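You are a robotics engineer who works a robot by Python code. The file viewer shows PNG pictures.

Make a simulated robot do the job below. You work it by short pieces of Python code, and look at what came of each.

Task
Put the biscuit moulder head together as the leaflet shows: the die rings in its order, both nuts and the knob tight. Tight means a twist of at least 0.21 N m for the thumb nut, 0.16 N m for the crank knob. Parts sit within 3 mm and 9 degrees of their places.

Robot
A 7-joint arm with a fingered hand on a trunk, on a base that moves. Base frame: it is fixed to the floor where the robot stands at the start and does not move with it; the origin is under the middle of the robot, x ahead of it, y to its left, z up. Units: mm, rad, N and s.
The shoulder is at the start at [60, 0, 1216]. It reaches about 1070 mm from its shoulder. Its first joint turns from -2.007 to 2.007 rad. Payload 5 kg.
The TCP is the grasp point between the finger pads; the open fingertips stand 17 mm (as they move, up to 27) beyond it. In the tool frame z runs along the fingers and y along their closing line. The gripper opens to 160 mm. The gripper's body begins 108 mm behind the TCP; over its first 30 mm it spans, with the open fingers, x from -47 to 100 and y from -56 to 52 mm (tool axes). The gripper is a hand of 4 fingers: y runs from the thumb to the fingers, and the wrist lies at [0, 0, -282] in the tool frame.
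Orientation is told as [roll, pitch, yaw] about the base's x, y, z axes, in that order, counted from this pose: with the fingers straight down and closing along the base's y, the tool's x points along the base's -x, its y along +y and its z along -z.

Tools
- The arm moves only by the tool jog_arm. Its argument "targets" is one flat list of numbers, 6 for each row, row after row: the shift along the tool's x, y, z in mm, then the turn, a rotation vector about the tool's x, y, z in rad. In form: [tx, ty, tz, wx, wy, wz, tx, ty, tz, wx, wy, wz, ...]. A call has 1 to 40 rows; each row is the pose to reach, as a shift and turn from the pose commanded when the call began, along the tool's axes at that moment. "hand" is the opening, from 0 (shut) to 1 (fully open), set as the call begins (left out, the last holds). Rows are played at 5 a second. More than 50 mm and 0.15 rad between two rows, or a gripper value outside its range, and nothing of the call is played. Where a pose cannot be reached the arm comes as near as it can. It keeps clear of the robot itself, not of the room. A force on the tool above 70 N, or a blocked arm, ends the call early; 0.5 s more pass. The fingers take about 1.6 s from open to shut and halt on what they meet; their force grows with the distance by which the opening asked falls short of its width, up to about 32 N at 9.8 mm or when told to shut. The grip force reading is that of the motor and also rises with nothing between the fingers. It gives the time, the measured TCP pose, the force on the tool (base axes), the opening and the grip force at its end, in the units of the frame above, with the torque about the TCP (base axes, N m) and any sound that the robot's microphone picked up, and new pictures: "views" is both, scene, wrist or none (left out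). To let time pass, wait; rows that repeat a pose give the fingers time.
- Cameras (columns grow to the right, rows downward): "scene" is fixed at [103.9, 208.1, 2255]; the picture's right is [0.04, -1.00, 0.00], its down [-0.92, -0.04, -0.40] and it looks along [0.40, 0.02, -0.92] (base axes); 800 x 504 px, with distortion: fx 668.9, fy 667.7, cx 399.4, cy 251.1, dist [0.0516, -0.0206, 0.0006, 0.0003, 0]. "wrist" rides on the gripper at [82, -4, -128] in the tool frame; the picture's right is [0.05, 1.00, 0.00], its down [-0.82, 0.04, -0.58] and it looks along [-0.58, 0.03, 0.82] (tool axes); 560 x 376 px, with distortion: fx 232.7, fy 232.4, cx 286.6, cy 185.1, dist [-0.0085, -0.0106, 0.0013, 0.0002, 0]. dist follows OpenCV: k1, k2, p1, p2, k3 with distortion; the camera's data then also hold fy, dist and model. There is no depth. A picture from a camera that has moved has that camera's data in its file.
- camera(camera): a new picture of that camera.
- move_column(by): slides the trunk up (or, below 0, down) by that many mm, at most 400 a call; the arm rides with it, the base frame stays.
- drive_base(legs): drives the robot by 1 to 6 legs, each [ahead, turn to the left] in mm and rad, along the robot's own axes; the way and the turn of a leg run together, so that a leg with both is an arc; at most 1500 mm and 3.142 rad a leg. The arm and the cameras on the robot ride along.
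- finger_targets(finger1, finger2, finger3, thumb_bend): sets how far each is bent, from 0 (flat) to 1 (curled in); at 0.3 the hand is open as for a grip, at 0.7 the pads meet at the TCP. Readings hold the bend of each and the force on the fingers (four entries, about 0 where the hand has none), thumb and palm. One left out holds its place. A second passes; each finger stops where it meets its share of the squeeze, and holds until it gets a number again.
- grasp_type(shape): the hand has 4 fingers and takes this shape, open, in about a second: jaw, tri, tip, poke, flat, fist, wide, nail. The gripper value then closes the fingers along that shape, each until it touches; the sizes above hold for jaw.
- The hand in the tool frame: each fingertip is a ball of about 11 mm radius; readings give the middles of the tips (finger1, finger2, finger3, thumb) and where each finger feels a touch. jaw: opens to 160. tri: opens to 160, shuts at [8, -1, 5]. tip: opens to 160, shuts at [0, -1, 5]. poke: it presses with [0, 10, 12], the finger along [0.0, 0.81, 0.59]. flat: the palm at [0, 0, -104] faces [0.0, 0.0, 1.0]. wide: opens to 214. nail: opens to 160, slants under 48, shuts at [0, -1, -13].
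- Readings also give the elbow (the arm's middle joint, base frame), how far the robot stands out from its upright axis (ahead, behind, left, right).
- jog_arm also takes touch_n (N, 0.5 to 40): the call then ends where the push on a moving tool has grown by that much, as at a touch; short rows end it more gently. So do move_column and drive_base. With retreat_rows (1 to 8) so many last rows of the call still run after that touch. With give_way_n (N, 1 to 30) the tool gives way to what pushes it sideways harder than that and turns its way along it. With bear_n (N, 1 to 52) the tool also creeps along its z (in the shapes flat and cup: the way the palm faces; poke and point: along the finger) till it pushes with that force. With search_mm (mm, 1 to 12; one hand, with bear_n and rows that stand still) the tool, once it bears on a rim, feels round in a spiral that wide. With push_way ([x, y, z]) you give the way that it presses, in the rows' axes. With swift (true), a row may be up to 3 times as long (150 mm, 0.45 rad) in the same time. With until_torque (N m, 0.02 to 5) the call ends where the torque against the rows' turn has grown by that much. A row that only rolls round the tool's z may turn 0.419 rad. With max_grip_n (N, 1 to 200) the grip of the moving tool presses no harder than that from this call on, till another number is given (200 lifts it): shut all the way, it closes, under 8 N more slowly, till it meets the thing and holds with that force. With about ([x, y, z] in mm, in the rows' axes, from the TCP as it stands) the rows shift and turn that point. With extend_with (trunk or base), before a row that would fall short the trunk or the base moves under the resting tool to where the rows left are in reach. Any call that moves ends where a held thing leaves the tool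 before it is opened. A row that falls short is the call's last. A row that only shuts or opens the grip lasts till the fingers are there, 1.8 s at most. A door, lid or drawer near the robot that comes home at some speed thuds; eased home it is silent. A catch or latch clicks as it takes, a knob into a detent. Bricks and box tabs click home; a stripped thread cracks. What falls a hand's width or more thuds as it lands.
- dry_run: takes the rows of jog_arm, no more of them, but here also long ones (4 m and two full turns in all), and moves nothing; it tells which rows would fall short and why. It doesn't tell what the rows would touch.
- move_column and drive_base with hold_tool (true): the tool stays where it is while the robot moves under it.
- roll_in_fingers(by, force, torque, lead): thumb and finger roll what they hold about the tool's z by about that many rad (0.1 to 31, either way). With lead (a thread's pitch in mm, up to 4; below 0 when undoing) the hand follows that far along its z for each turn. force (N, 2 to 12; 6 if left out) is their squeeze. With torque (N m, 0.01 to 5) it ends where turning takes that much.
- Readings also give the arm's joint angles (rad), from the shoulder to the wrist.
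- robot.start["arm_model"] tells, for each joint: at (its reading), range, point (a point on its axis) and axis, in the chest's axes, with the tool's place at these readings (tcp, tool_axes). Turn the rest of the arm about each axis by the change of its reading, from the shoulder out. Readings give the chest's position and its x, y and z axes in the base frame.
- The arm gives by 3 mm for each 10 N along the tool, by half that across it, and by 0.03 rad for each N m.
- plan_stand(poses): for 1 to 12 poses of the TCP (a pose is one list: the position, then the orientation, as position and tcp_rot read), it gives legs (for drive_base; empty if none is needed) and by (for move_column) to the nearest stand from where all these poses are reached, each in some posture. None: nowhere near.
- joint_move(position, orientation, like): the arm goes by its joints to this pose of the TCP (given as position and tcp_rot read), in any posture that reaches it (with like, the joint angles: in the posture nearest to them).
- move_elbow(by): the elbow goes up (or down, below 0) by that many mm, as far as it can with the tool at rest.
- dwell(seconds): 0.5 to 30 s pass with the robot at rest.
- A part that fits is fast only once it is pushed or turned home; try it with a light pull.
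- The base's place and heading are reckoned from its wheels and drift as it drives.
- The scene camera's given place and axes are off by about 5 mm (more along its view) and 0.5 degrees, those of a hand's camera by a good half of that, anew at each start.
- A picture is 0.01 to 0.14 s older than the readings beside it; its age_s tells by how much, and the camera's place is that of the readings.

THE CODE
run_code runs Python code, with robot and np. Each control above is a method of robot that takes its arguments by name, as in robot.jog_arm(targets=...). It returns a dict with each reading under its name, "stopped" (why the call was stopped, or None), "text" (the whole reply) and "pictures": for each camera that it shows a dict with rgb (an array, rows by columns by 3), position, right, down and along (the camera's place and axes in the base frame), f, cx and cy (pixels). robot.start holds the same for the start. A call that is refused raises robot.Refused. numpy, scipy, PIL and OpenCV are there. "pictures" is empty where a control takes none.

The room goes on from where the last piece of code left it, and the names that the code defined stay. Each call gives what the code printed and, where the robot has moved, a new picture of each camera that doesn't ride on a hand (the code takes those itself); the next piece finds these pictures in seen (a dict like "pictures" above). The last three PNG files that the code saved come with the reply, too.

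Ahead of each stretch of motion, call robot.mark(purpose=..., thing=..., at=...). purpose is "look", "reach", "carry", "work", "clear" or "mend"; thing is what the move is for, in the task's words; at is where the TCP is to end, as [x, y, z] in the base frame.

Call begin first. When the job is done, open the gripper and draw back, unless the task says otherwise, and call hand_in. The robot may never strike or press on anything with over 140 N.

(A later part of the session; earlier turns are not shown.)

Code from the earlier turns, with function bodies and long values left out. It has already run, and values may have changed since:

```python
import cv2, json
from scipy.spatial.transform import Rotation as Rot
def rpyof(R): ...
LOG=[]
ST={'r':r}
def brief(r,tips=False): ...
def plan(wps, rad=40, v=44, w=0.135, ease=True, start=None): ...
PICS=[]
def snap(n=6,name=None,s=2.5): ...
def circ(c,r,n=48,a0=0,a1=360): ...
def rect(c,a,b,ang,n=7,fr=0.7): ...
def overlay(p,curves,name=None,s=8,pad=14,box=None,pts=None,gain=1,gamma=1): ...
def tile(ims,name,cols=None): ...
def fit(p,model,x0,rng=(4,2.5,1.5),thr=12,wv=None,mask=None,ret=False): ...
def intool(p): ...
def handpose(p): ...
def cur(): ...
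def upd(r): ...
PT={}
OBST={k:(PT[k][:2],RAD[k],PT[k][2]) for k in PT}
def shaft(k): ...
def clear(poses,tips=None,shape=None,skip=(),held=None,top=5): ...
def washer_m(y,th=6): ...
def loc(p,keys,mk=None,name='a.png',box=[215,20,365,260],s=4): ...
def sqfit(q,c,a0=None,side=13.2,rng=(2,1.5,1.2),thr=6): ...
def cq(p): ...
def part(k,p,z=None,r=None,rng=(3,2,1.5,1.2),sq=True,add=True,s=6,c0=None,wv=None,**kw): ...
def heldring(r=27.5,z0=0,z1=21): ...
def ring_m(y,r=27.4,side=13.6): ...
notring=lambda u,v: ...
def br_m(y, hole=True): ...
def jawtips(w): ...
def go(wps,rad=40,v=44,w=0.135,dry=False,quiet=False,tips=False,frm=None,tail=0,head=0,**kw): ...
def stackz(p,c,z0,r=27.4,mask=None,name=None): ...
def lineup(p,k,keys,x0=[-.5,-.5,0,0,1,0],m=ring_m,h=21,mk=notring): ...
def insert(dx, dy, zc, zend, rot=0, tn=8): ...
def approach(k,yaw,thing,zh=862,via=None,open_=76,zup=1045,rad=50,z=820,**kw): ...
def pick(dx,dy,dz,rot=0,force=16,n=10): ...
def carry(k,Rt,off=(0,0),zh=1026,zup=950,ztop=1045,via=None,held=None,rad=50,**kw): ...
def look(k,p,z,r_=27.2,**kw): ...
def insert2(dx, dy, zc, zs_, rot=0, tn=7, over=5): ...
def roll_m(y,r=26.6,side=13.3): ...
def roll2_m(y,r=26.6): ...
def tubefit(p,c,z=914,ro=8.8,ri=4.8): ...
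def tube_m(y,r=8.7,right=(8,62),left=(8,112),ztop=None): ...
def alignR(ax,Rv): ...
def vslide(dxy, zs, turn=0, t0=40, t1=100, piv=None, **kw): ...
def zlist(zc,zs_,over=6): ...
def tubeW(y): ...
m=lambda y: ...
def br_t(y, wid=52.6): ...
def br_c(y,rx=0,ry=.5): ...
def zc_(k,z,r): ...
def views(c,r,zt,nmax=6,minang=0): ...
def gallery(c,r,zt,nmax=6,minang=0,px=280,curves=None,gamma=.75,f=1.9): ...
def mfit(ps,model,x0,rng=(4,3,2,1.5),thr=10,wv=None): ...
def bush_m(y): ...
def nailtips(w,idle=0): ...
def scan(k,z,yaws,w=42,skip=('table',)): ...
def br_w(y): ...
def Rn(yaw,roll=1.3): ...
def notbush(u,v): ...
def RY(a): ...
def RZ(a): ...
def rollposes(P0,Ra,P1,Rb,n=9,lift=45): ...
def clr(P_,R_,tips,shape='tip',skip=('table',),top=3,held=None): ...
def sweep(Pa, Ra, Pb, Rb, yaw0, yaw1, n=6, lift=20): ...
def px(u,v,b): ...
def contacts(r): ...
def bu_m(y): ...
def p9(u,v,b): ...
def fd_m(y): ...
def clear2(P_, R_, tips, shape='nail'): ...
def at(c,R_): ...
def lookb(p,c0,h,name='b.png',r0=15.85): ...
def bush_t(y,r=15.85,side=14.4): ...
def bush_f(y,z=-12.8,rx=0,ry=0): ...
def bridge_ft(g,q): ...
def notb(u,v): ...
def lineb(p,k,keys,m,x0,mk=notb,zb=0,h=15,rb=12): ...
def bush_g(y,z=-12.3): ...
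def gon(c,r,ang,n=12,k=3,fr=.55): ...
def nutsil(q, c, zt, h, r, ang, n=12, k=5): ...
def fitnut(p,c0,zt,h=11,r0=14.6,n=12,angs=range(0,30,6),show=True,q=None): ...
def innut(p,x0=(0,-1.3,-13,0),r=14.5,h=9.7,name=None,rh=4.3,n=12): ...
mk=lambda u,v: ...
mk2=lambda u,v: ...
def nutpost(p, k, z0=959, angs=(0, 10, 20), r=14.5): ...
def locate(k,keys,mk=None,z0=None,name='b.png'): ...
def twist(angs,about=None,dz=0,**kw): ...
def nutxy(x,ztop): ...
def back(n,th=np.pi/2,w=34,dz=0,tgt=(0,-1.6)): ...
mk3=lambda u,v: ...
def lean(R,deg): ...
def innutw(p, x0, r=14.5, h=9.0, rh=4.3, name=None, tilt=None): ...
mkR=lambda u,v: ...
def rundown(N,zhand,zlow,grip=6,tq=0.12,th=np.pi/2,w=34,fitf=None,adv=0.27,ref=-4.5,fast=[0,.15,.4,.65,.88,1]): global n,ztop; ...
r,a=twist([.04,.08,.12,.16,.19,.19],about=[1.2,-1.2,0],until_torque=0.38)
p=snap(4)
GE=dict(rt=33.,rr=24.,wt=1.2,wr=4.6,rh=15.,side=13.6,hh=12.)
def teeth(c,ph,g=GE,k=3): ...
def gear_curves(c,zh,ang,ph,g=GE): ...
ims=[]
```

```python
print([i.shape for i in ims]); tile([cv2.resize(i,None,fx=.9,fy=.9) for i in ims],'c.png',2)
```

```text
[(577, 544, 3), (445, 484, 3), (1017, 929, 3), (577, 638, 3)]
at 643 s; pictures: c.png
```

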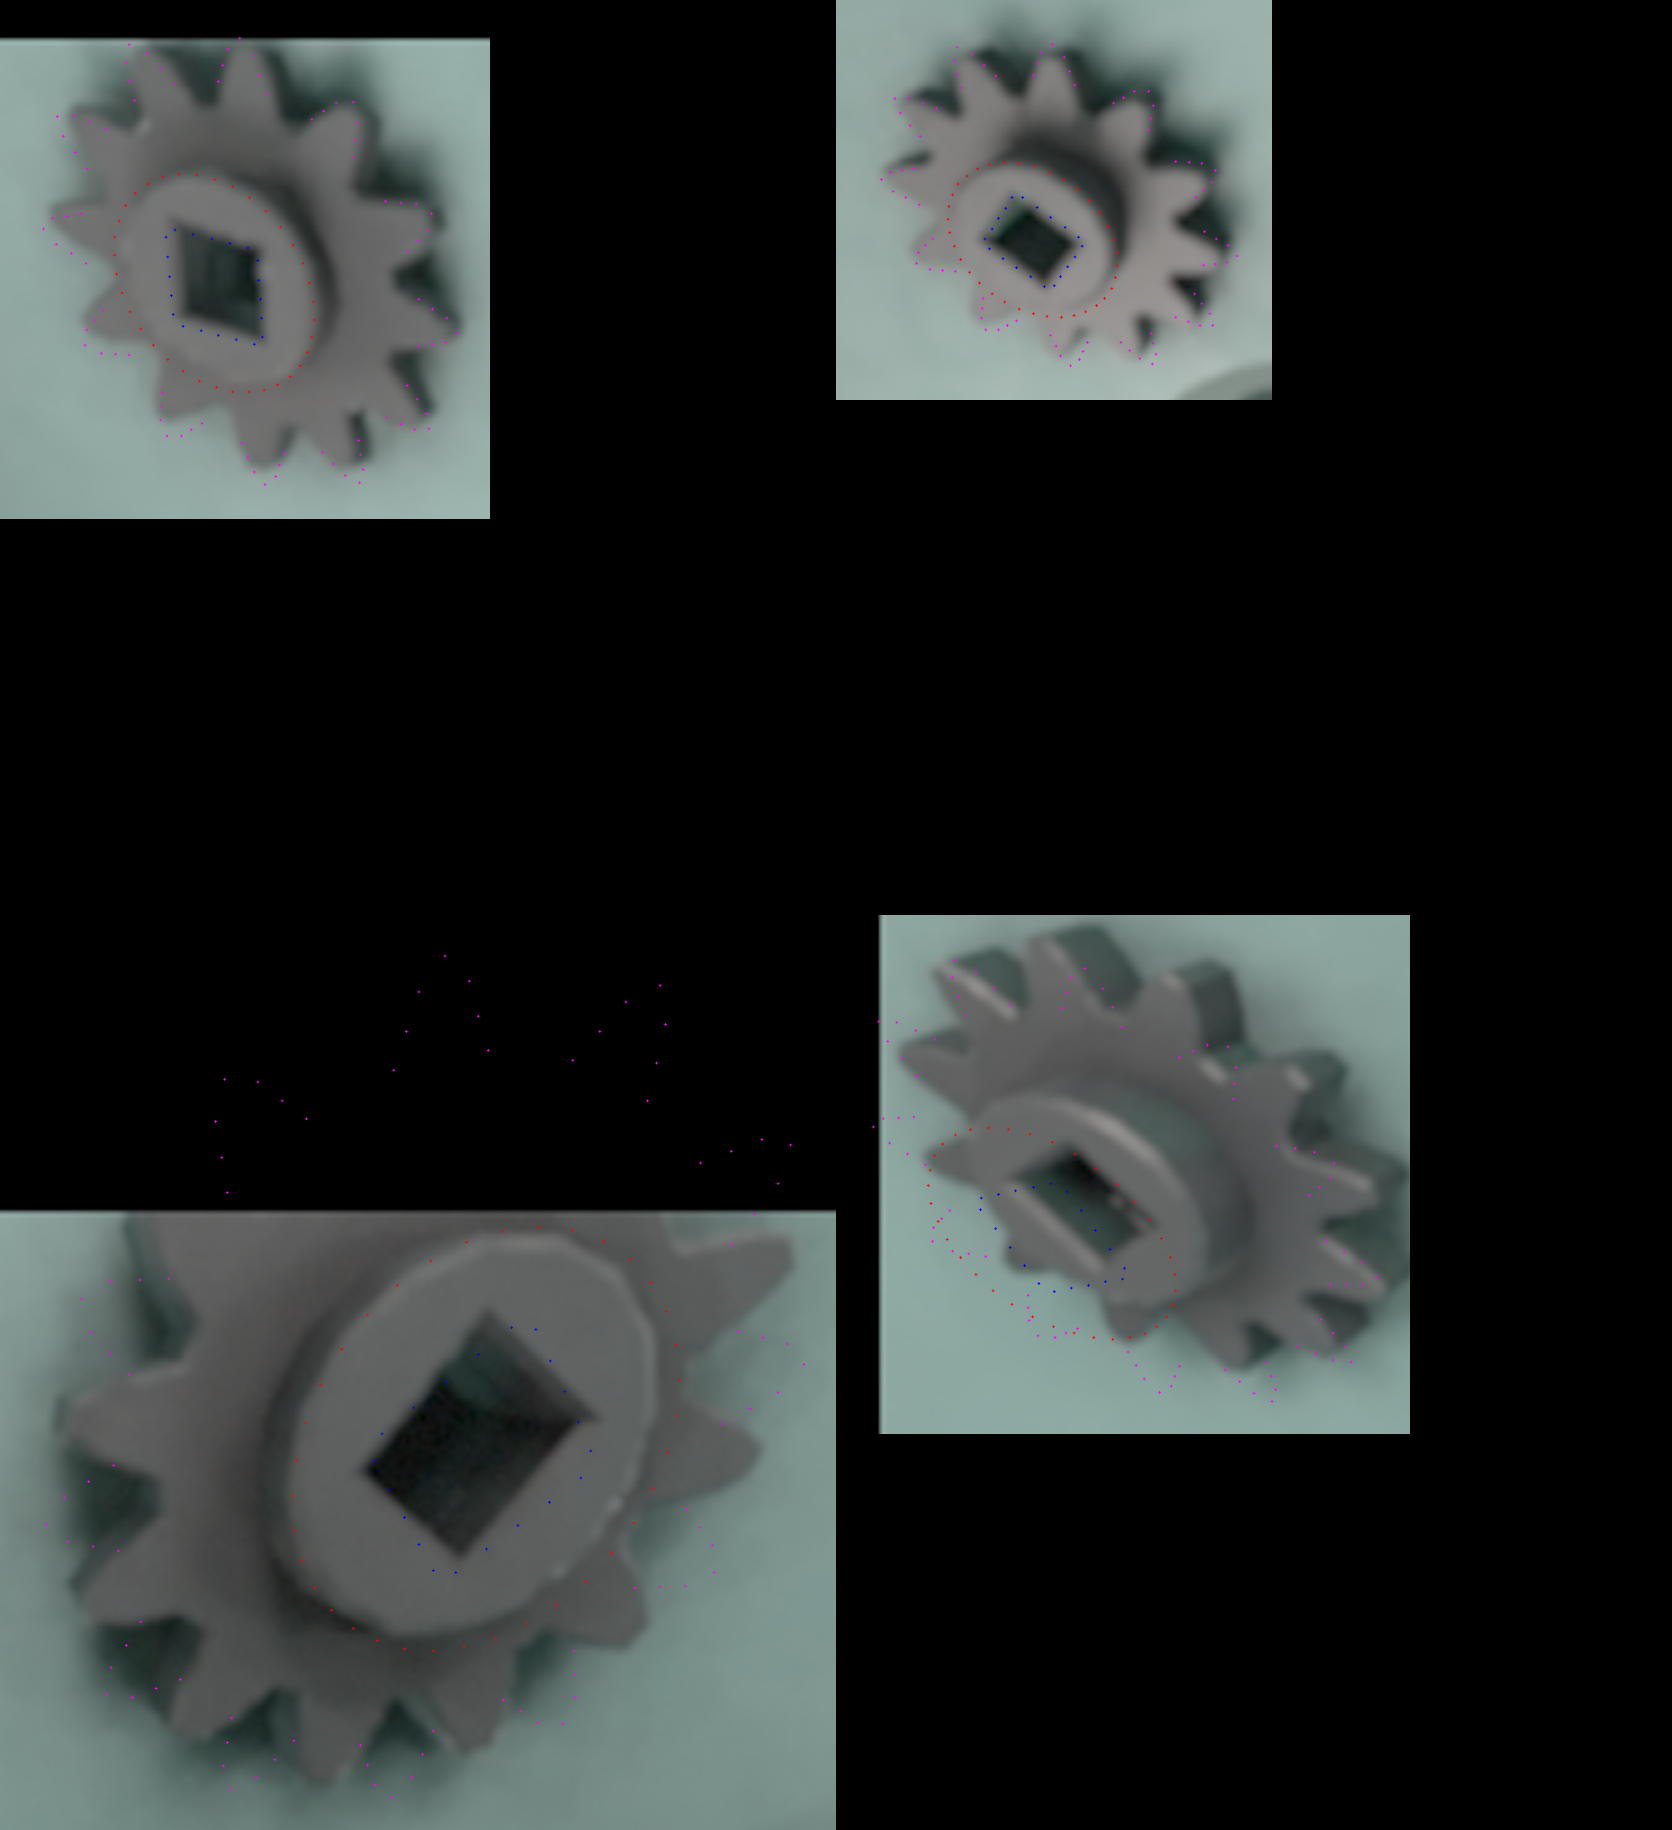

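```python
def gear_m(c,zh,ang,g,hub=True):
    a=circ([c[0],c[1],zh],g['rh'],36); b=rect([c[0],c[1],zh],g['side'],g['side'],ang,5,.7); t=teeth([c[0],c[1],zh-g['hh']],ang,g)
    return np.vstack([a[0],b[0],t[0]]),np.vstack([a[1],b[1],t[1]])
def gfit(ps,c0,a0,z0=817.5,thr=4):
    def m(y):
        g=dict(GE); g.update(rh=y[4],side=y[5],hh=y[6],rt=y[7],rr=y[7]-9,wr=y[8]); return gear_m(y[:2],y[2],y[3],g)
    x,res,nn=mfit(ps,m,[c0[0],c0[1],z0,a0,14,13.2,10,32,4.8],rng=(4,3,2,1.5,1.2),thr=thr); print(np.round(x,1),round(res,2),nn); return x,m
ims=[]
x,m=gfit([PICS[i] for i in (10,11,115,117)],[481.5,514.5],7)
for i in (10,115): ims.append(overlay(cq(PICS[i]),[m(x)[0]],None,3.5 if i==10 else 5.5,pad=8,gamma=.5))
x,m=gfit([PICS[i] for i in (39,40,50,80)],[528,338],63)
for i in (39,80): ims.append(overlay(cq(PICS[i]),[m(x)[0]],None,5.5 if i==39 else 3,pad=8,gamma=.5))
print([i.shape for i in ims]); tile(ims,'c.png',2)
```

```text
[481.  514.8 815.5   6.4  14.9  12.2  10.5  32.8   5.2] 0.53 283
[527.7 339.1 815.4  61.8  14.9  12.8  10.6  32.4   5.2] 0.42 354
[(637, 574, 3), (583, 632, 3), (561, 533, 3), (438, 387, 3)]
at 643 s; pictures: c.png
```

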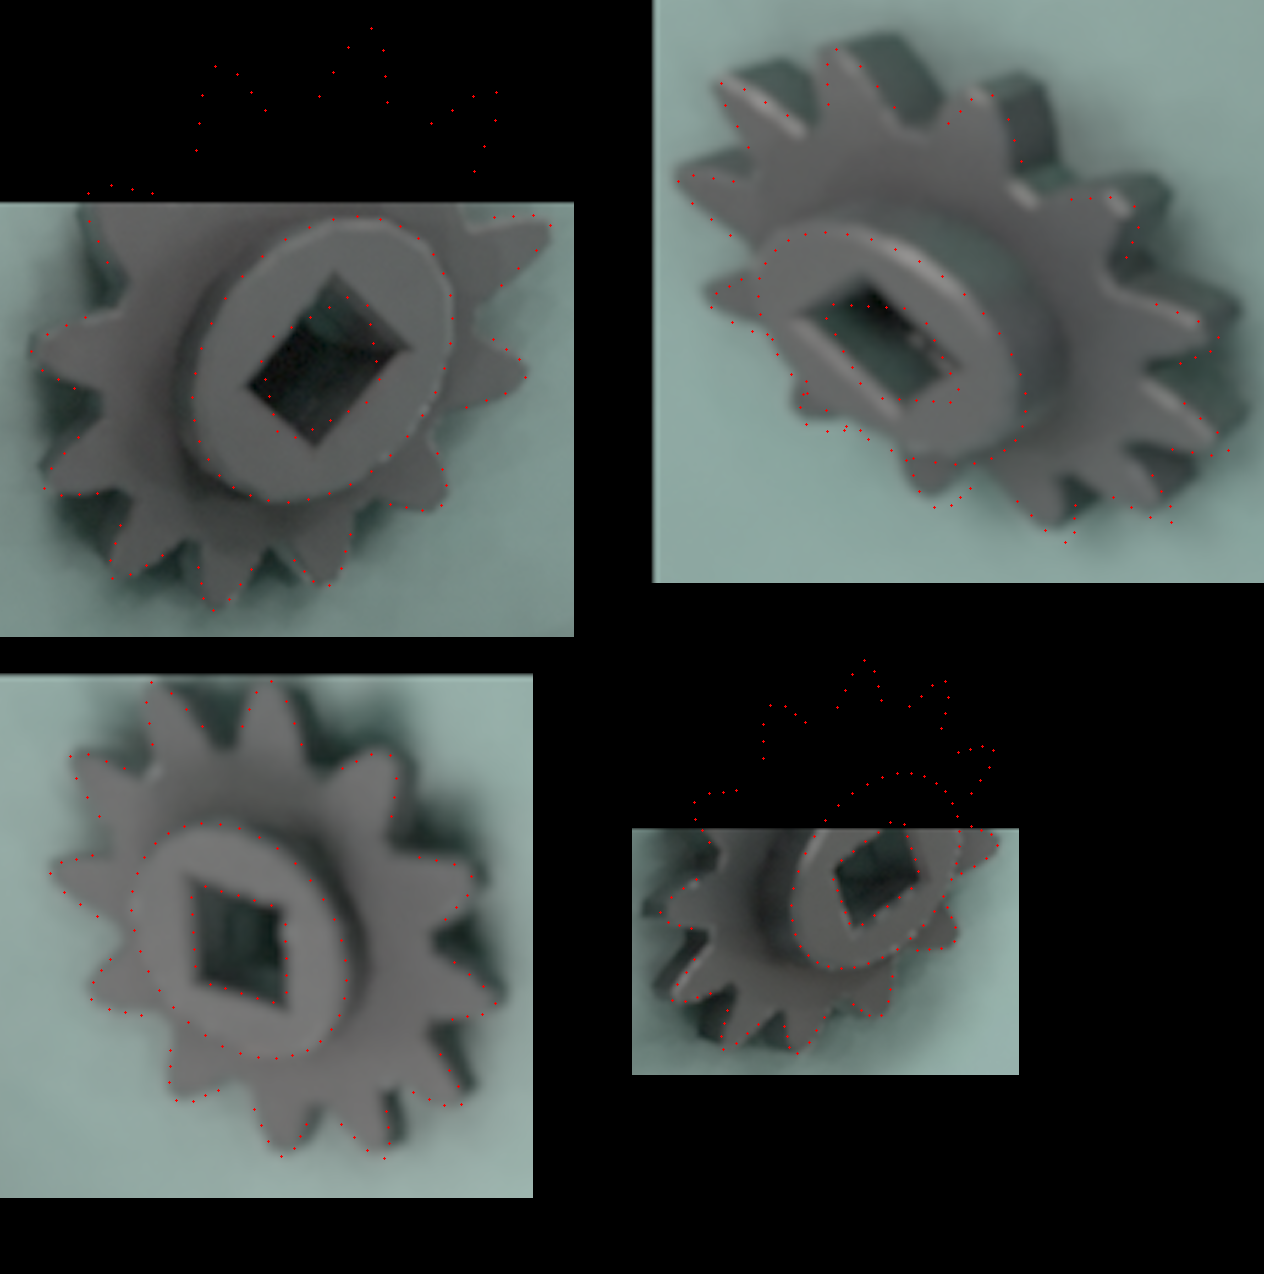

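```python
for l in LOG:
    if l.get('shape')=='nail' and l['t']<356:
        tp=l['fingertips']; tc=l.get('touch')
        print(l['t'],l['position'],np.round(np.degrees(l['tcp_rot']),0),'w',l['gripper_width'],'gf',l['finger_force'],'F',l['wrist_force'],'ff',l['finger forces'][1],l['finger forces'][4],'f2',tp[1][1:],'th',tp[3][1:],'touch',(tc[1],tc[3]) if tc else None,(l['stopped'] or '')[:40])
```

```text
4.9 F [-0.8, 2.3, 5.9] ff 3.0 2.9 f2 [22.8, -12.2] th [-28.2, -13.6] touch ([1.4, 16.7, -3.6], [-0.9, -19.3, -3.8]) 
14.1 [585.6, -141.0, 832.1] [ 0.  0. 15.] w 26.5 gf 5.0 F [-0.2, -0.5, 0.0] ff 4.0 3.9 f2 [21.8, -10.0] th [-28.2, -13.6] touch ([0.6, 16.9, -3.2], [-0.3, -19.0, -2.8]) 
17.3 [700.2, -33.0, 1049.8] [ -0.  -0. -80.] w 26.5 gf 4.6 F [-0.1, 0.3, -0.3] ff 3.6 3.6 f2 [21.8, -10.0] th [-28.2, -13.6] touch ([1.3, 16.1, -1.7], [-1.4, -19.0, -1.2]) 
18.3 [702.9, -26.3, 999.2] [ -0.  -0. -80.] w 26.5 gf 5.5 F [0.6, 0.2, -0.4] ff 3.7 3.6 f2 [21.8, -10.0] th [-28.2, -13.6] touch ([1.0, 16.4, -1.9], [-1.2, -18.4, -2.0]) 
23.8 [701.7, -26.7, 900.4] [  0.  -0. -81.] w 26.7 gf 4.9 F [-0.4, 0.6, -0.5] ff 4.6 4.8 f2 [22.9, -12.3] th [-28.2, -12.6] touch ([1.1, 16.4, -1.7], [-1.5, -20.1, -2.2]) 
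25.4 [701.8, -26.6, 900.3] [  0.  -0. -81.] w 47.5 gf 0.0 F [-1.4, 0.4, -0.2] ff 0.0 0.1 f2 [32.5, -12.3] th [-36.1, -14.3] touch None 
31.6 [568.6, 566.5, 834.5] [-0. -0. 65.] w 47.2 gf 0.2 F [-0.3, 0.1, -0.2] ff 0.0 0.0 f2 [32.5, -12.3] th [-36.1, -14.3] touch None 
34.5 [564.5, 562.8, 798.7] [ 0. -0. 65.] w 47.7 gf 0.2 F [0.1, 0.4, 0.7] ff 0.8 0.6 f2 [32.5, -12.3] th [-36.1, -14.3] touch ([0.0, 26.7, -0.6], [-0.1, -31.9, -0.7]) stopped in row 12: the force on the tool
36.6 [563.6, 564.0, 800.6] [ 1. -0. 65.] w 27.3 gf 5.0 F [-2.1, 1.1, 4.1] ff 3.4 3.4 f2 [21.6, -11.7] th [-29.4, -14.0] touch ([-1.3, 14.8, -8.5], [1.6, -19.8, -3.2]) 
37.6 [564.0, 561.7, 822.8] [ 0. -0. 65.] w 26.8 gf 5.3 F [-0.7, 1.2, 0.3] ff 4.0 4.2 f2 [23.3, -12.8] th [-27.4, -13.1] touch ([-1.5, 14.9, -7.9], [0.9, -19.7, -2.9]) 
42.9 [690.8, 29.5, 1011.5] [ -0.  -0. -80.] w 25.3 gf 4.9 F [0.5, -0.5, 0.1] ff 3.4 3.9 f2 [22.9, -10.9] th [-28.1, -14.5] touch ([-0.8, 15.3, -7.0], [1.4, -18.9, -1.9]) 
45.1 [693.5, 31.1, 983.9] [ -0.   0. -80.] w 26.3 gf 5.7 F [-0.1, 0.3, -0.8] ff 4.3 5.6 f2 [23.0, -12.6] th [-28.1, -14.5] touch ([-0.9, 15.0, -6.3], [1.3, -19.8, -2.6]) stopped in row 8: the force on the tool 
50.1 [693.2, 30.7, 897.2] [ -0.   0. -80.] w 25.2 gf 5.6 F [-1.7, 0.6, -0.1] ff 3.5 4.1 f2 [23.2, -11.3] th [-28.1, -14.5] touch ([0.2, 15.8, -6.2], [2.9, -18.8, -2.2]) 
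51.7 [693.3, 30.5, 897.3] [ -0.   0. -80.] w 47.9 gf 0.1 F [-0.1, 0.6, -0.6] ff 0.1 0.0 f2 [34.4, -11.8] th [-35.8, -13.9] touch None 
239.4 [857.8, 89.3, 846.7] [  0.  -0. -68.] w 159.8 gf 0.0 F [0.0, -0.2, -0.6] ff 0.0 0.0 f2 [89.7, 5.9] th [-90.8, 5.2] touch None 
243.3 [858.2, 90.9, 829.5] [  0.  -0. -68.] w 54.0 gf 0.0 F [0.1, -0.2, -0.2] ff 0.1 0.1 f2 [38.8, -7.7] th [-38.8, -8.7] touch None 
245.7 [857.3, 91.4, 806.5] [  0.  -0. -68.] w 54.0 gf 0.0 F [0.7, -0.1, 0.0] ff 0.0 0.3 f2 [38.8, -7.7] th [-40.2, -8.4] touch (None, [4.3, -35.4, 4.3]) stopped in row 9: the force on the tool 
248.5 [858.7, 90.7, 805.6] [  1.  -0. -68.] w 44.8 gf 12.2 F [2.4, 1.6, 4.1] ff 9.0 9.2 f2 [30.6, -10.4] th [-36.5, -12.2] touch ([0.5, 24.7, -0.9], [-1.0, -29.1, 0.3]) 
249.8 [858.4, 90.6, 806.1] [  2.  -0. -68.] w 45.7 gf 0.0 F [-0.2, -0.3, 1.4] ff 0.0 0.0 f2 [32.3, -11.4] th [-35.6, -12.2] touch (None, None) 
250.8 [857.7, 89.9, 806.4] [  1.  -0. -68.] w 45.7 gf 0.1 F [-0.3, -0.6, 3.7] ff 0.1 0.1 f2 [32.3, -11.4] th [-35.6, -12.2] touch (None, None) stopped in row 2: the force on the tool 
252.3 [858.8, 89.9, 808.7] [  1.   0. -68.] w 47.5 gf 0.0 F [1.6, 0.6, 5.6] ff 0.0 0.0 f2 [33.6, -10.9] th [-36.8, -10.4] touch (None, None) 
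256.9 [860.2, 89.2, 801.4] [  0.   0. -68.] w 46.7 gf 5.5 F [-0.1, 0.4, 2.6] ff 3.6 4.1 f2 [31.7, -11.7] th [-36.4, -14.3] touch ([-0.6, 26.1, -4.1], [0.7, -27.6, -2.5]) 
258.5 [860.1, 91.0, 811.8] [  0.   0. -68.] w 25.2 gf 0.0 F [0.0, -1.1, -0.1] ff 0.0 0.0 f2 [20.9, -11.5] th [-26.6, -14.1] touch None stopped in row 6: the held thing left th
261.5 [860.9, 90.9, 801.6] [  1.   0. -69.] w 48.6 gf 0.0 F [-0.3, -0.9, 0.9] ff 0.0 0.8 f2 [34.4, -12.6] th [-36.7, -14.3] touch (None, [0.0, -27.6, -6.4]) 
264.0 [862.9, 92.6, 803.7] [  2.   0. -69.] w 45.4 gf 18.2 F [1.3, 0.4, 1.8] ff 12.3 12.9 f2 [32.0, -11.0] th [-35.9, -14.3] touch ([-0.6, 25.6, -0.8], [-0.5, -28.1, -2.0]) 
265.7 [860.9, 91.4, 813.2] [  1.   0. -69.] w 45.2 gf 24.3 F [-0.7, -0.5, -1.8] ff 18.3 18.9 f2 [32.0, -11.0] th [-36.8, -12.0] touch ([0.1, 26.5, -1.1], [0.2, -27.8, -0.7]) 
268.8 [695.8, 2.0, 1013.0] [  1.   0. -79.] w 45.2 gf 23.6 F [0.1, 0.1, -2.6] ff 18.1 18.0 f2 [32.0, -11.0] th [-36.8, -12.0] touch ([-0.2, 26.1, -1.5], [0.4, -27.8, -0.5]) 
271.2 [697.1, 0.3, 970.9] [  1.   0. -80.] w 45.2 gf 24.1 F [0.0, 0.4, -2.4] ff 19.1 19.2 f2 [32.0, -11.0] th [-36.8, -12.0] touch ([0.2, 26.1, -1.2], [0.4, -28.2, -0.9]) 
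274.5 [696.7, 0.4, 943.4] [  1.   0. -80.] w 45.3 gf 23.6 F [-1.2, 2.2, -1.0] ff 19.5 19.6 f2 [32.0, -11.0] th [-36.8, -12.0] touch ([-0.2, 26.5, -1.2], [-0.9, -28.0, -0.9]) stopped in row 14: the force on the tool
275.8 [696.7, 0.3, 943.2] [  1.   0. -80.] w 45.3 gf 23.8 F [-0.4, 4.1, 0.7] ff 19.9 20.0 f2 [32.0, -11.0] th [-36.8, -12.0] touch ([0.9, 26.3, -1.4], [-0.8, -28.4, -0.9]) stopped in row 4: the force on the tool 
278.8 [696.9, -0.8, 974.1] [  1.   0. -79.] w 61.7 gf 0.1 F [0.4, 0.1, -0.2] ff 0.1 0.0 f2 [42.2, -1.7] th [-43.5, -4.5] touch None 
281.9 [444.3, 214.6, 831.9] [  2.   0. -74.] w 41.7 gf 0.1 F [0.4, -0.2, -0.8] ff 0.0 0.1 f2 [32.7, -12.4] th [-32.9, -14.0] touch None 
283.1 [449.5, 213.8, 806.4] [  2.   0. -74.] w 41.7 gf 0.1 F [-0.3, -0.3, 1.3] ff 0.0 0.1 f2 [32.7, -12.4] th [-32.9, -14.0] touch None 
284.8 [450.1, 212.7, 807.3] [  2.   0. -74.] w 28.3 gf 5.2 F [-0.3, -0.6, 1.4] ff 4.1 4.2 f2 [22.9, -11.8] th [-28.2, -13.8] touch ([1.2, 15.7, -8.5], [0.8, -17.8, -10.9]) 
286.2 [449.5, 210.7, 834.6] [  2.   0. -74.] w 24.2 gf 8.3 F [-0.4, 0.2, -0.8] ff 6.4 6.4 f2 [23.2, -11.4] th [-26.0, -14.2] touch ([1.9, 16.3, -2.4], [1.2, -18.2, -1.8]) 
287.9 [520.4, 175.9, 952.2] [  2.   0. -77.] w 7.5 gf 0.0 F [0.0, -0.6, -0.6] ff 0.0 0.0 f2 [11.6, -11.7] th [-17.5, -13.8] touch None stopped in row 7: the held thing left th
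318.1 [711.9, 278.4, 828.3] [  1. -12.  34.] w 41.6 gf 0.0 F [0.9, -0.2, 0.1] ff 0.1 0.0 f2 [31.5, -11.8] th [-33.7, -14.2] touch None 
320.8 [713.9, 277.5, 800.3] [  1. -12.  34.] w 41.8 gf 0.1 F [0.1, 0.1, 1.5] ff 0.1 1.8 f2 [31.5, -11.8] th [-32.9, -13.5] touch (None, [8.7, -25.3, -2.1]) stopped in row 11: the force on the tool
322.6 [713.2, 278.2, 802.9] [  2. -12.  34.] w 25.0 gf 5.1 F [-1.8, 0.1, 4.7] ff 3.5 4.0 f2 [22.3, -12.4] th [-26.5, -14.1] touch ([-0.8, 15.3, -4.0], [-2.2, -19.4, -3.9]) 
324.4 [712.8, 277.8, 814.0] [  1. -12.  34.] w 23.0 gf 11.1 F [-0.2, 1.0, 0.6] ff 9.5 9.5 f2 [22.5, -10.7] th [-26.2, -12.9] touch ([-5.0, 14.7, -0.4], [-1.7, -17.2, -1.3]) 
327.9 [579.7, 166.7, 817.2] [ 5.  5. 78.] w 23.0 gf 10.6 F [0.5, 0.0, -1.0] ff 9.6 9.5 f2 [22.5, -10.7] th [-26.2, -12.9] touch ([-5.3, 15.5, -0.8], [-1.9, -18.6, -1.4]) 
338.1 [580.8, 183.6, 818.2] [ 23.  67. 101.] w 46.3 gf 0.2 F [0.6, -2.1, 0.3] ff 0.0 0.0 f2 [32.4, -12.3] th [-35.1, -14.0] touch None 
340.9 [585.8, 212.2, 831.6] [ 1. -0. 93.] w 46.3 gf 0.1 F [-0.7, -0.2, 0.9] ff 0.0 0.0 f2 [32.4, -12.3] th [-35.1, -14.0] touch None 
343.8 [585.3, 214.1, 800.1] [ 1. -0. 93.] w 42.8 gf 0.1 F [1.1, 0.1, 2.7] ff 0.1 2.3 f2 [32.4, -12.3] th [-34.7, -14.4] touch (None, [0.3, -35.0, -2.1]) stopped in row 11: the force on the tool
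346.5 [581.0, 212.8, 801.3] [ 2. -0. 93.] w 28.5 gf 7.7 F [-3.4, 1.1, 6.1] ff 6.7 6.7 f2 [23.4, -12.4] th [-27.6, -13.8] touch ([-1.3, 15.9, -12.1], [1.8, -18.0, -14.5]) 
348.1 [583.9, 214.0, 812.1] [ 1. -0. 93.] w 28.5 gf 8.1 F [-1.7, 0.1, 0.3] ff 6.6 6.8 f2 [23.4, -12.4] th [-27.6, -13.8] touch ([-0.9, 16.2, -11.8], [0.5, -17.7, -14.4]) 
351.5 [702.9, -29.0, 996.8] [ 1.  0. 94.] w 28.4 gf 7.3 F [0.5, -0.2, -1.1] ff 6.5 6.6 f2 [23.4, -12.4] th [-27.6, -13.8] touch ([-1.4, 15.9, -11.7], [0.9, -18.2, -14.1]) 
355.6 [700.2, -27.9, 944.8] [ 1.  0. 98.] w 28.5 gf 7.7 F [0.1, -0.5, 0.4] ff 7.7 8.4 f2 [23.4, -12.4] th [-27.6, -13.8] touch ([-1.2, 16.1, -11.8], [0.7, -19.3, -10.3]) stopped in row 18: the force on the tool
at 643 s; pictures: none, as the robot has not moved
```

```python
GE.update(rt=32.6,rr=23.6,wr=5.2,rh=14.9,side=13.0,hh=10.4)
OBST['gearL']=(np.array([481,514.8]),33,818); OBST['gearR']=(np.array([527.7,339.1]),33,818)
def safe(wps,tips,shape='nail',skip=(),held=None,minc=8,first=1,rad=40,v=44):
    poses=plan(wps,rad,v); c0=ST['cR']; ST['P']=poses[first-1][0] if first else cur()[0]; ST['cR']=poses[first-1][1] if first else c0
    o=clear(poses[first:],tips,shape,skip=skip,held=held,top=5); ST.pop('P'); ST['cR']=c0; print(len(poses),o)
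    assert o[0][1][0]>=minc,'too near'
P,R=cur(); c=np.array([527.7,339.1]); Rg=Rn(140,0.6); off=Rg@[0,-1.3,0]
wps=[(np.r_[P[:2],1040],R),(np.r_[P[:2]+[-75,60],1040],Rn(110,.6)),(np.r_[c-off[:2]+[35,-110],990],Rn(132,.6)),(np.r_[c-off[:2],900],Rg),(np.r_[c-off[:2],838],Rg)]
safe(wps,nailtips(37),first=2,skip=('nutRf','pR','sR','B0','B1'))
robot.mark(purpose='reach',thing='first gear',at=[528,339,807])
r=go(wps,head=1,hand=37/160,max_grip_n=6,tips=True)
p=snap(6,'a.png',2.5)
def lookg(p,c0,a0,z=815.5,name='b.png'):
    q=cq(p); x,res,nn=fit(q,lambda y:gear_m(y[:2],y[2],y[3],GE),[c0[0],c0[1],z,a0],rng=(5,3,2,1.5,1.2),thr=4)
    x2,res2,nn2=fit(q,lambda y:gear_m(y[:2],z,y[2],GE),[c0[0],c0[1],a0],rng=(5,3,2,1.5,1.2),thr=4)
    Ph,Rh=handpose(p); d=Rh.T@(np.r_[x[:3]]-Ph); print('free',np.round(x,1),round(res,2),nn,'fixed',np.round(x2,1),round(res2,2),'hand',np.round(Ph,1),np.round(np.degrees(rpyof(Rh)),1),'in tool',np.round(d,1))
    overlay(q,[gear_m(x[:2],x[2],x[3],GE)[0]],name,7,pad=12,gamma=.55); return x,d
xg,dg=lookg(p,c,61.8)
```

```text
17 [('gearR', (21.3, 14, 12)), ('die', (38.6, 3, 26)), ('table', (40.3, 14, 12)), ('feed', (55.9, 2, 24)), ('pL', (66.6, 5, 26))]
t 647.8 P [525.8, 339.0, 836.0] rpy [  0.6   0.4 140.1] F [0.0, -0.4, -0.4] M [-0.01, 0.0, 0.0] w 36.8 gf 0.1 q [-1.49  0.82 -0.53  2.09 -2.1  -0.56 -0.45] chestz 1218.2 ["joints allow a turn about the tool's z of: [3.491, -2.967]"]
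   tips [[30.4, 119.2, -10.1], [0.2, 28.9, -12.1], [-30.3, 122.1, -11.7], [-0.5, -30.4, -14.0]] ff [0.1, 0.1, 0.0, 0.0, 0.1, 0.0] bend [0.05, 0.65, 0.03, 0.5]
free [527.8 339.  814.6  61.4] 0.29 122 fixed [528.2 338.7  61.4] 0.3 hand [526.  340.6 835.6] [  0.6   0.4 140.2] in tool [ 2.3 -0.1 21. ]
at 648 s; pictures: scene, a.png, b.png
```

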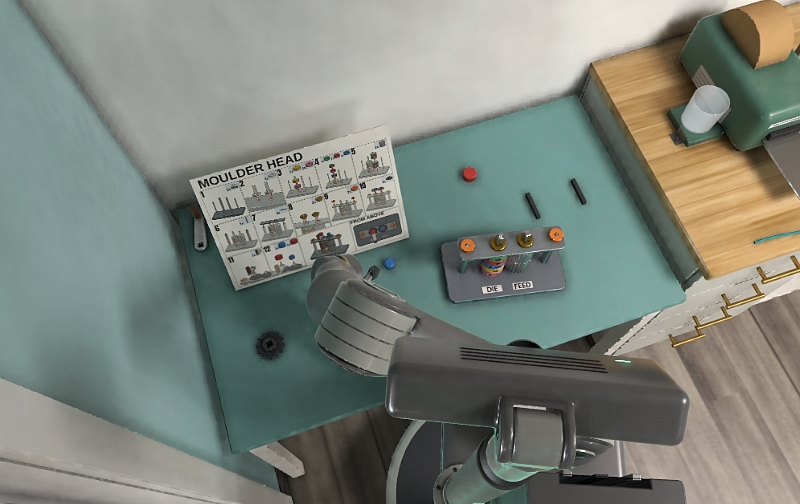

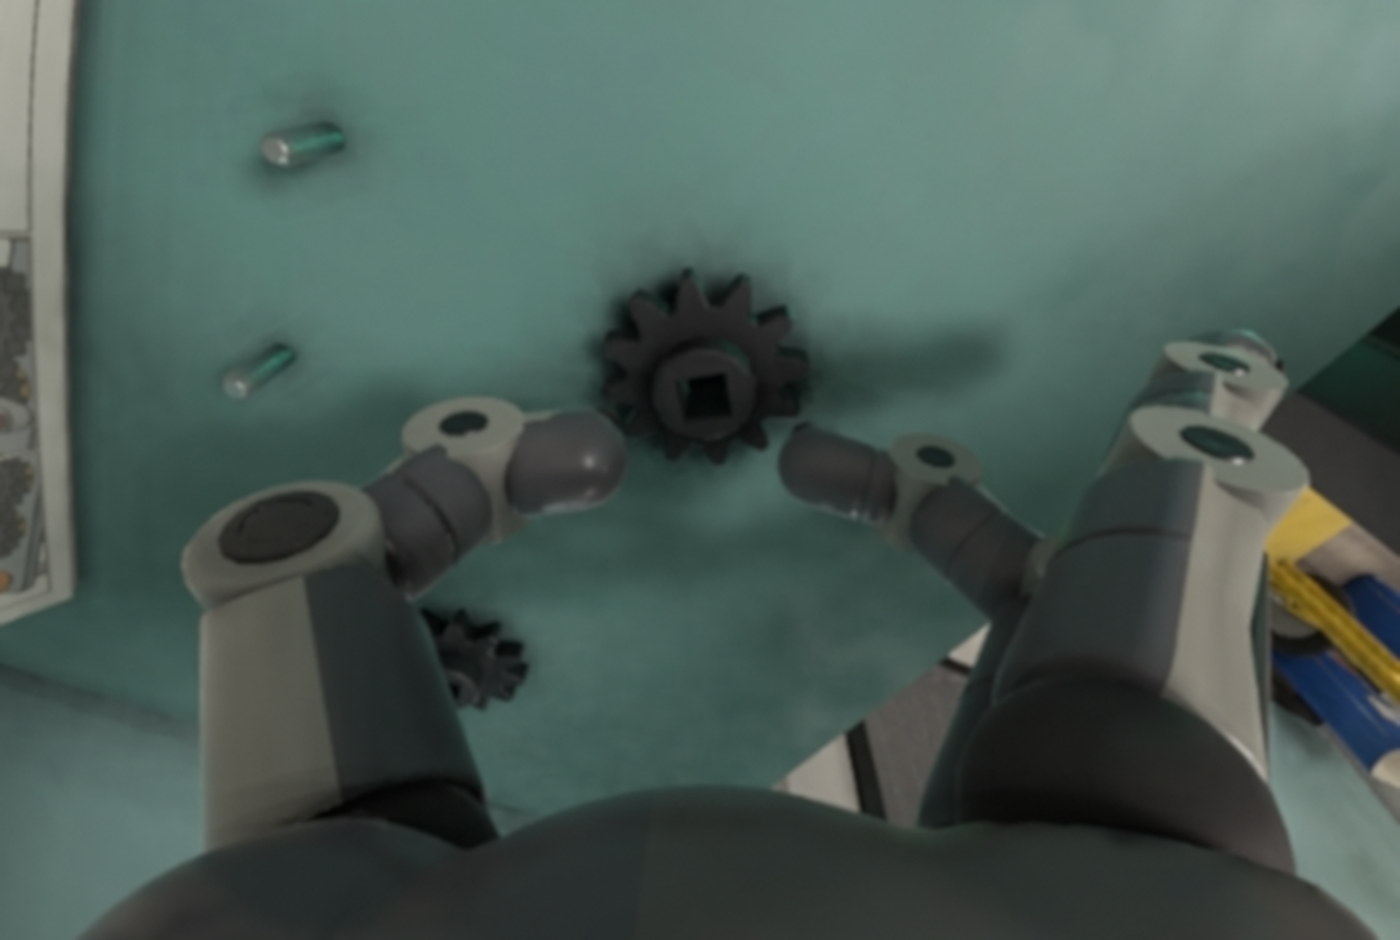

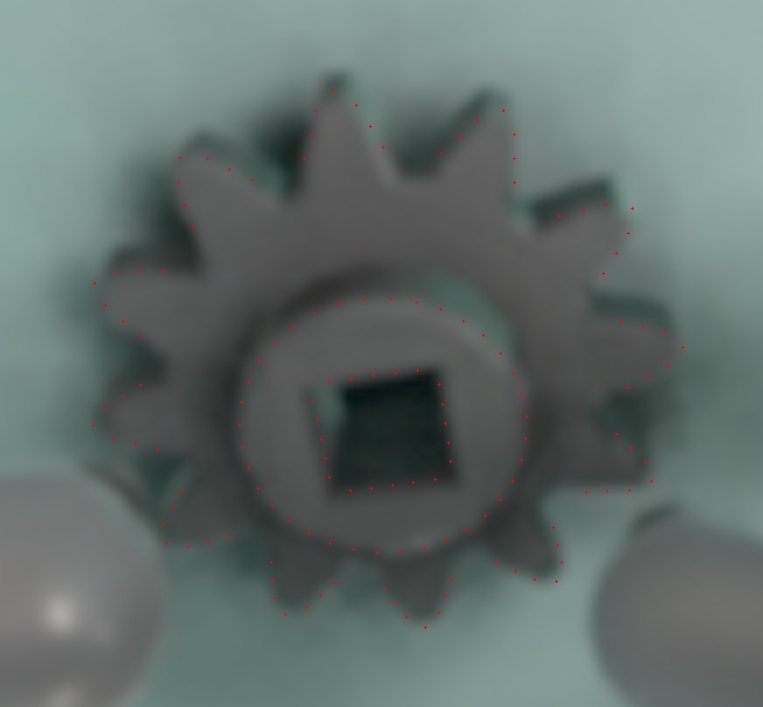

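```python
Ph,Rh=handpose(p); dxy=np.array([528.0,338.9])-(Ph+Rh@[0,-1.3,-10])[:2]; print(dxy)
r=vslide(dxy,[7,14,20,24,26,27,28,29,30,31,32,33,34],touch_n=4); brief(r,True); contacts(r)
p=snap(6); xg,dg=lookg(p,c,61.4)
```

```text
[ 1.13 -2.85]
t 650.5 P [528.3, 336.4, 808.0] rpy [  0.6   0.3 140.1] F [-0.1, -0.5, 0.9] M [0.02, -0.02, 0.01] w 37.1 gf 0.1 q [-1.44  0.87 -0.47  2.07 -2.06 -0.5  -0.53] chestz 1218.2 ['touch: [-, [-1.7, 23.2, -1.0], -, [-7.4, -21.8, -1.8]]', "joints allow a turn about the tool's z of: [3.665, -2.967]", "stopped in row 10: the force on the tool changed by as much as was asked; the commanded pose now lies on the row's line, as far along as the tool got"]
   tips [[30.4, 119.2, -10.1], [0.2, 28.9, -12.1], [-30.3, 122.1, -11.7], [-0.5, -30.4, -14.0]] ff [0.1, 1.1, 0.0, 0.0, 0.6, 0.0] bend [0.05, 0.66, 0.03, 0.5]
  finger 1 offset [  2.17   5.47 -11.17] down deg 62 at [512.11 319.71 809.22]
  finger 3 offset [-10.84  -2.3  -12.15] down deg 48 at [536.62 357.89 809.54]
free [527.3 338.1 817.1  61.2] 0.29 99 fixed [526.4 338.8  61.3] 0.34 hand [526.8 336.4 809. ] [  0.6   0.3 140. ] in tool [-0.7 -1.5 -8.2]
at 651 s; pictures: scene, b.png
```

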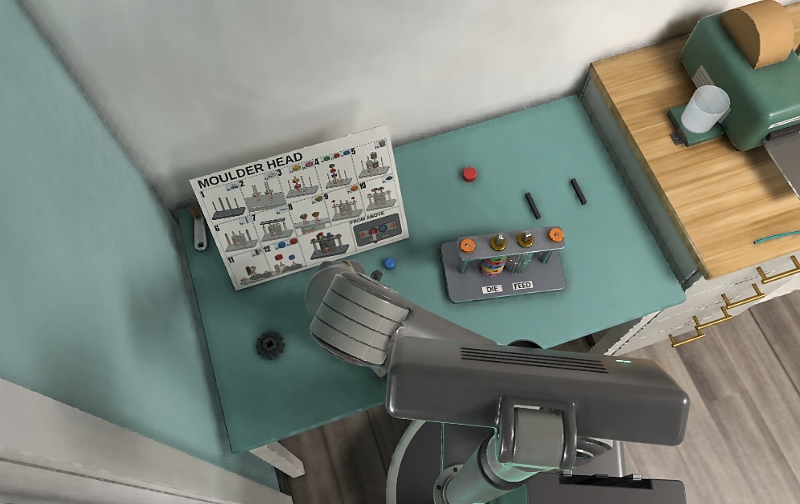

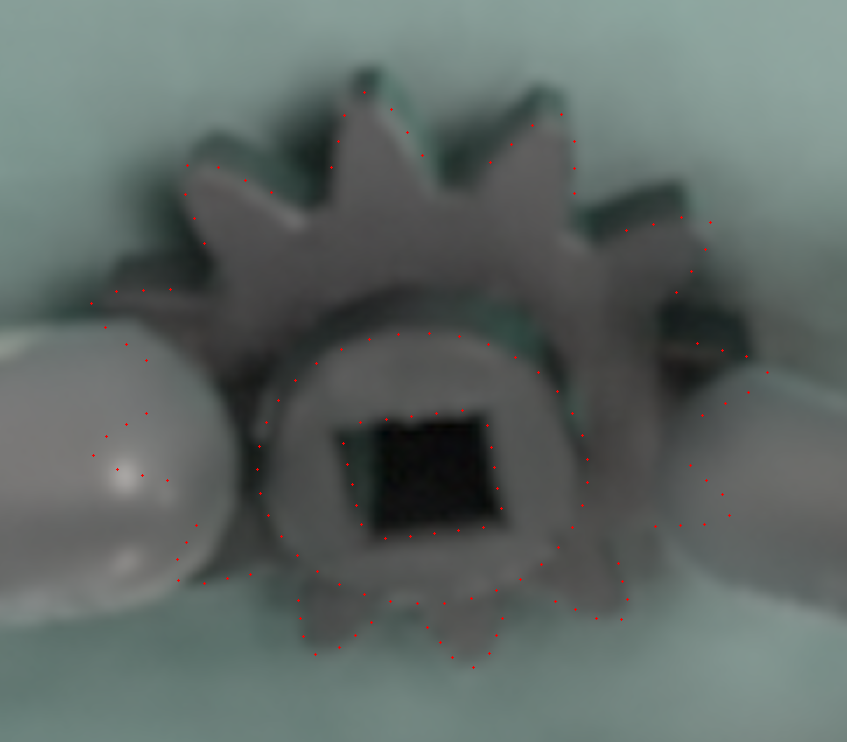

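```python
r=vslide([0,0],[1.0]*5,hand=0,max_grip_n=6); brief(r,True); contacts(r)
def ingear(p,x0,name=None,zfix=None):
    t=intool(p)
    def m(y):
        X,T=gear_m([0,0],0,0,GE); X=X*[1,-1,-1]; T=T*[1,-1,-1]; Rt=Rot.from_rotvec(np.radians([y[4],y[5],0]))*Rot.from_euler('z',y[3],degrees=True)
        X=Rt.apply(X)+y[:3]; return X,Rt.apply(T)
    X0=m(np.r_[x0,0,0][:6])[0]; keep=(np.abs(X0[:,1]-x0[1])<12)|(X0[:,0]>x0[0]+17)
    keep&=~((X0[:,0]<x0[0]-5)&(X0[:,2]>x0[2]+5)&(np.abs(X0[:,1]-x0[1])>12))
    mm=lambda y:[a[keep] for a in m(np.r_[y,0,0])]
    x,res,k=fit(t,mm,list(x0[:4]),rng=(4,2.5,1.5,1.2),thr=4); print('in hand',np.round(x,2),round(res,2),k)
    return x,overlay(t,[mm(x)[0]],name,6,pad=12,gamma=.55)
p=snap(6); x0,i0=ingear(p,(0,-1.3,-11,-11),name='b.png')
```

```text
t 652.0 P [527.5, 334.4, 807.6] rpy [  0.5   0.3 140.1] F [-0.3, -0.9, 1.0] M [0.02, -0.01, -0.02] w 25.5 gf 5.9 q [-1.43  0.87 -0.46  2.08 -2.06 -0.5  -0.54] chestz 1218.2 ['mean force: [-0.28, 0.14, 1.8]', 'touch: [-, [-0.6, 13.1, -10.3], -, [0.1, -19.3, -9.7]]', "joints allow a turn about the tool's z of: [3.665, -2.967]"]
   tips [[29.8, 110.4, -2.7], [-0.5, 21.7, -11.9], [-29.7, 110.0, -4.0], [0.4, -26.8, -15.2]] ff [0.0, 4.4, 0.0, 0.0, 4.7, 0.1] bend [0.14, 0.7, 0.15, 0.52]
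  finger 1 offset [ 5.44  6.65 -1.67] down deg 11 at [518.65 324.83 818.  ]
  finger 3 offset [-5.05 -5.61 -5.44] down deg 36 at [539.97 349.23 817.15]
in hand [ -0.64  -1.51  -9.42 -10.86] 0.24 65
at 652 s; pictures: scene, b.png
```

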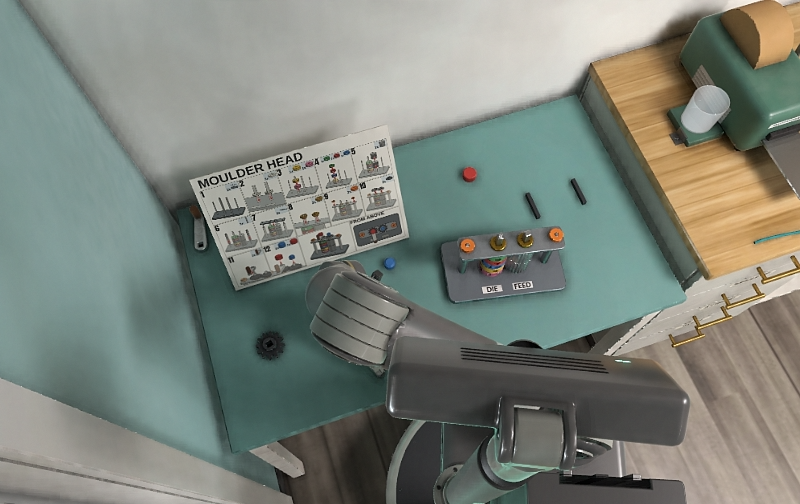

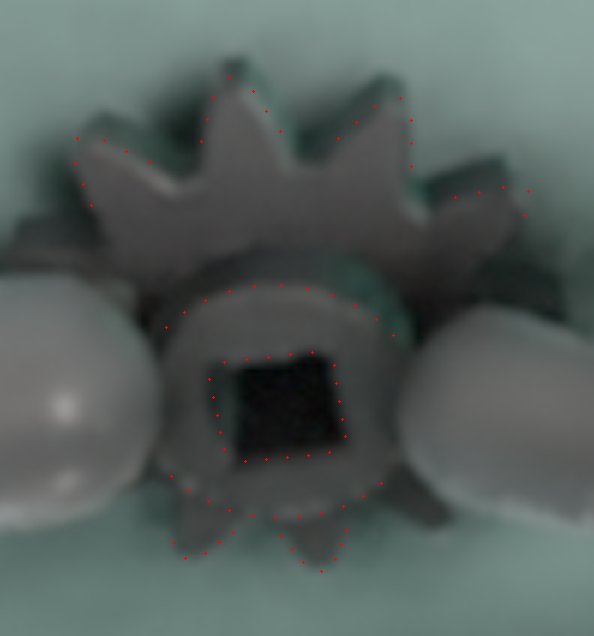

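```python
robot.mark(purpose='carry',thing='first gear',at=[700,-28,960])
OBST.pop('gearR',None)
r=vslide([0,0],[-2,-5,-9]); brief(r,True); contacts(r)
p=snap(6); x1,i1=ingear(p,x0)
r=upd(robot.dwell(seconds=1.5)); brief(r,True); contacts(r)
p=snap(6); x2,i2=ingear(p,x0); tile([i0,i1,i2],'b.png')
```

```text
t 653.0 P [527.3, 334.5, 816.2] rpy [  0.6   0.3 140.1] F [0.5, -0.1, -0.4] M [0.01, -0.04, -0.02] w 23.8 gf 5.7 q [-1.44  0.86 -0.48  2.08 -2.07 -0.52 -0.52] chestz 1218.2 ['touch: [-, [-0.2, 13.2, -11.2], -, [0.3, -17.0, -10.0]]', "joints allow a turn about the tool's z of: [3.665, -2.967]"]
   tips [[30.4, 100.7, 2.0], [-0.5, 21.7, -11.9], [-29.3, 95.4, 3.9], [-0.3, -27.5, -14.4]] ff [0.1, 4.9, 0.0, 0.0, 4.7, 0.0] bend [0.22, 0.7, 0.27, 0.53]
  finger 1 offset [ 5.68  6.32 -0.78] down deg 5 at [518.71 324.63 827.53]
  finger 3 offset [-6.29 -8.49 -4.29] down deg 22 at [538.46 347.45 826.03]
in hand [ -0.91  -1.58  -8.36 -10.78] 0.22 59
t 654.5 P [527.3, 334.7, 816.1] rpy [  0.6   0.3 140.1] F [1.4, 0.2, -0.7] M [0.02, 0.02, -0.01] w 23.8 gf 6.0 q [-1.44  0.86 -0.48  2.08 -2.07 -0.52 -0.52] chestz 1218.2 ['mean force: [-0.21, 0.21, -0.35]', 'touch: [-, [-0.1, 12.6, -10.3], -, [0.1, -16.9, -9.7]]']
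   tips [[29.4, 94.8, 4.8], [-0.5, 21.7, -11.9], [-29.3, 95.4, 3.9], [-0.3, -27.5, -14.4]] ff [0.0, 4.9, 0.0, 0.0, 4.7, 0.0] bend [0.26, 0.7, 0.27, 0.53]
  finger 1 offset [ 6.14  6.71 -1.69] down deg 11 at [519.17 325.21 826.52]
  finger 3 offset [-6.51 -8.44 -4.59] down deg 23 at [538.25 347.7  825.63]
in hand [ -1.01  -1.42  -8.34 -10.62] 0.31 66
at 655 s; pictures: scene, b.png
```

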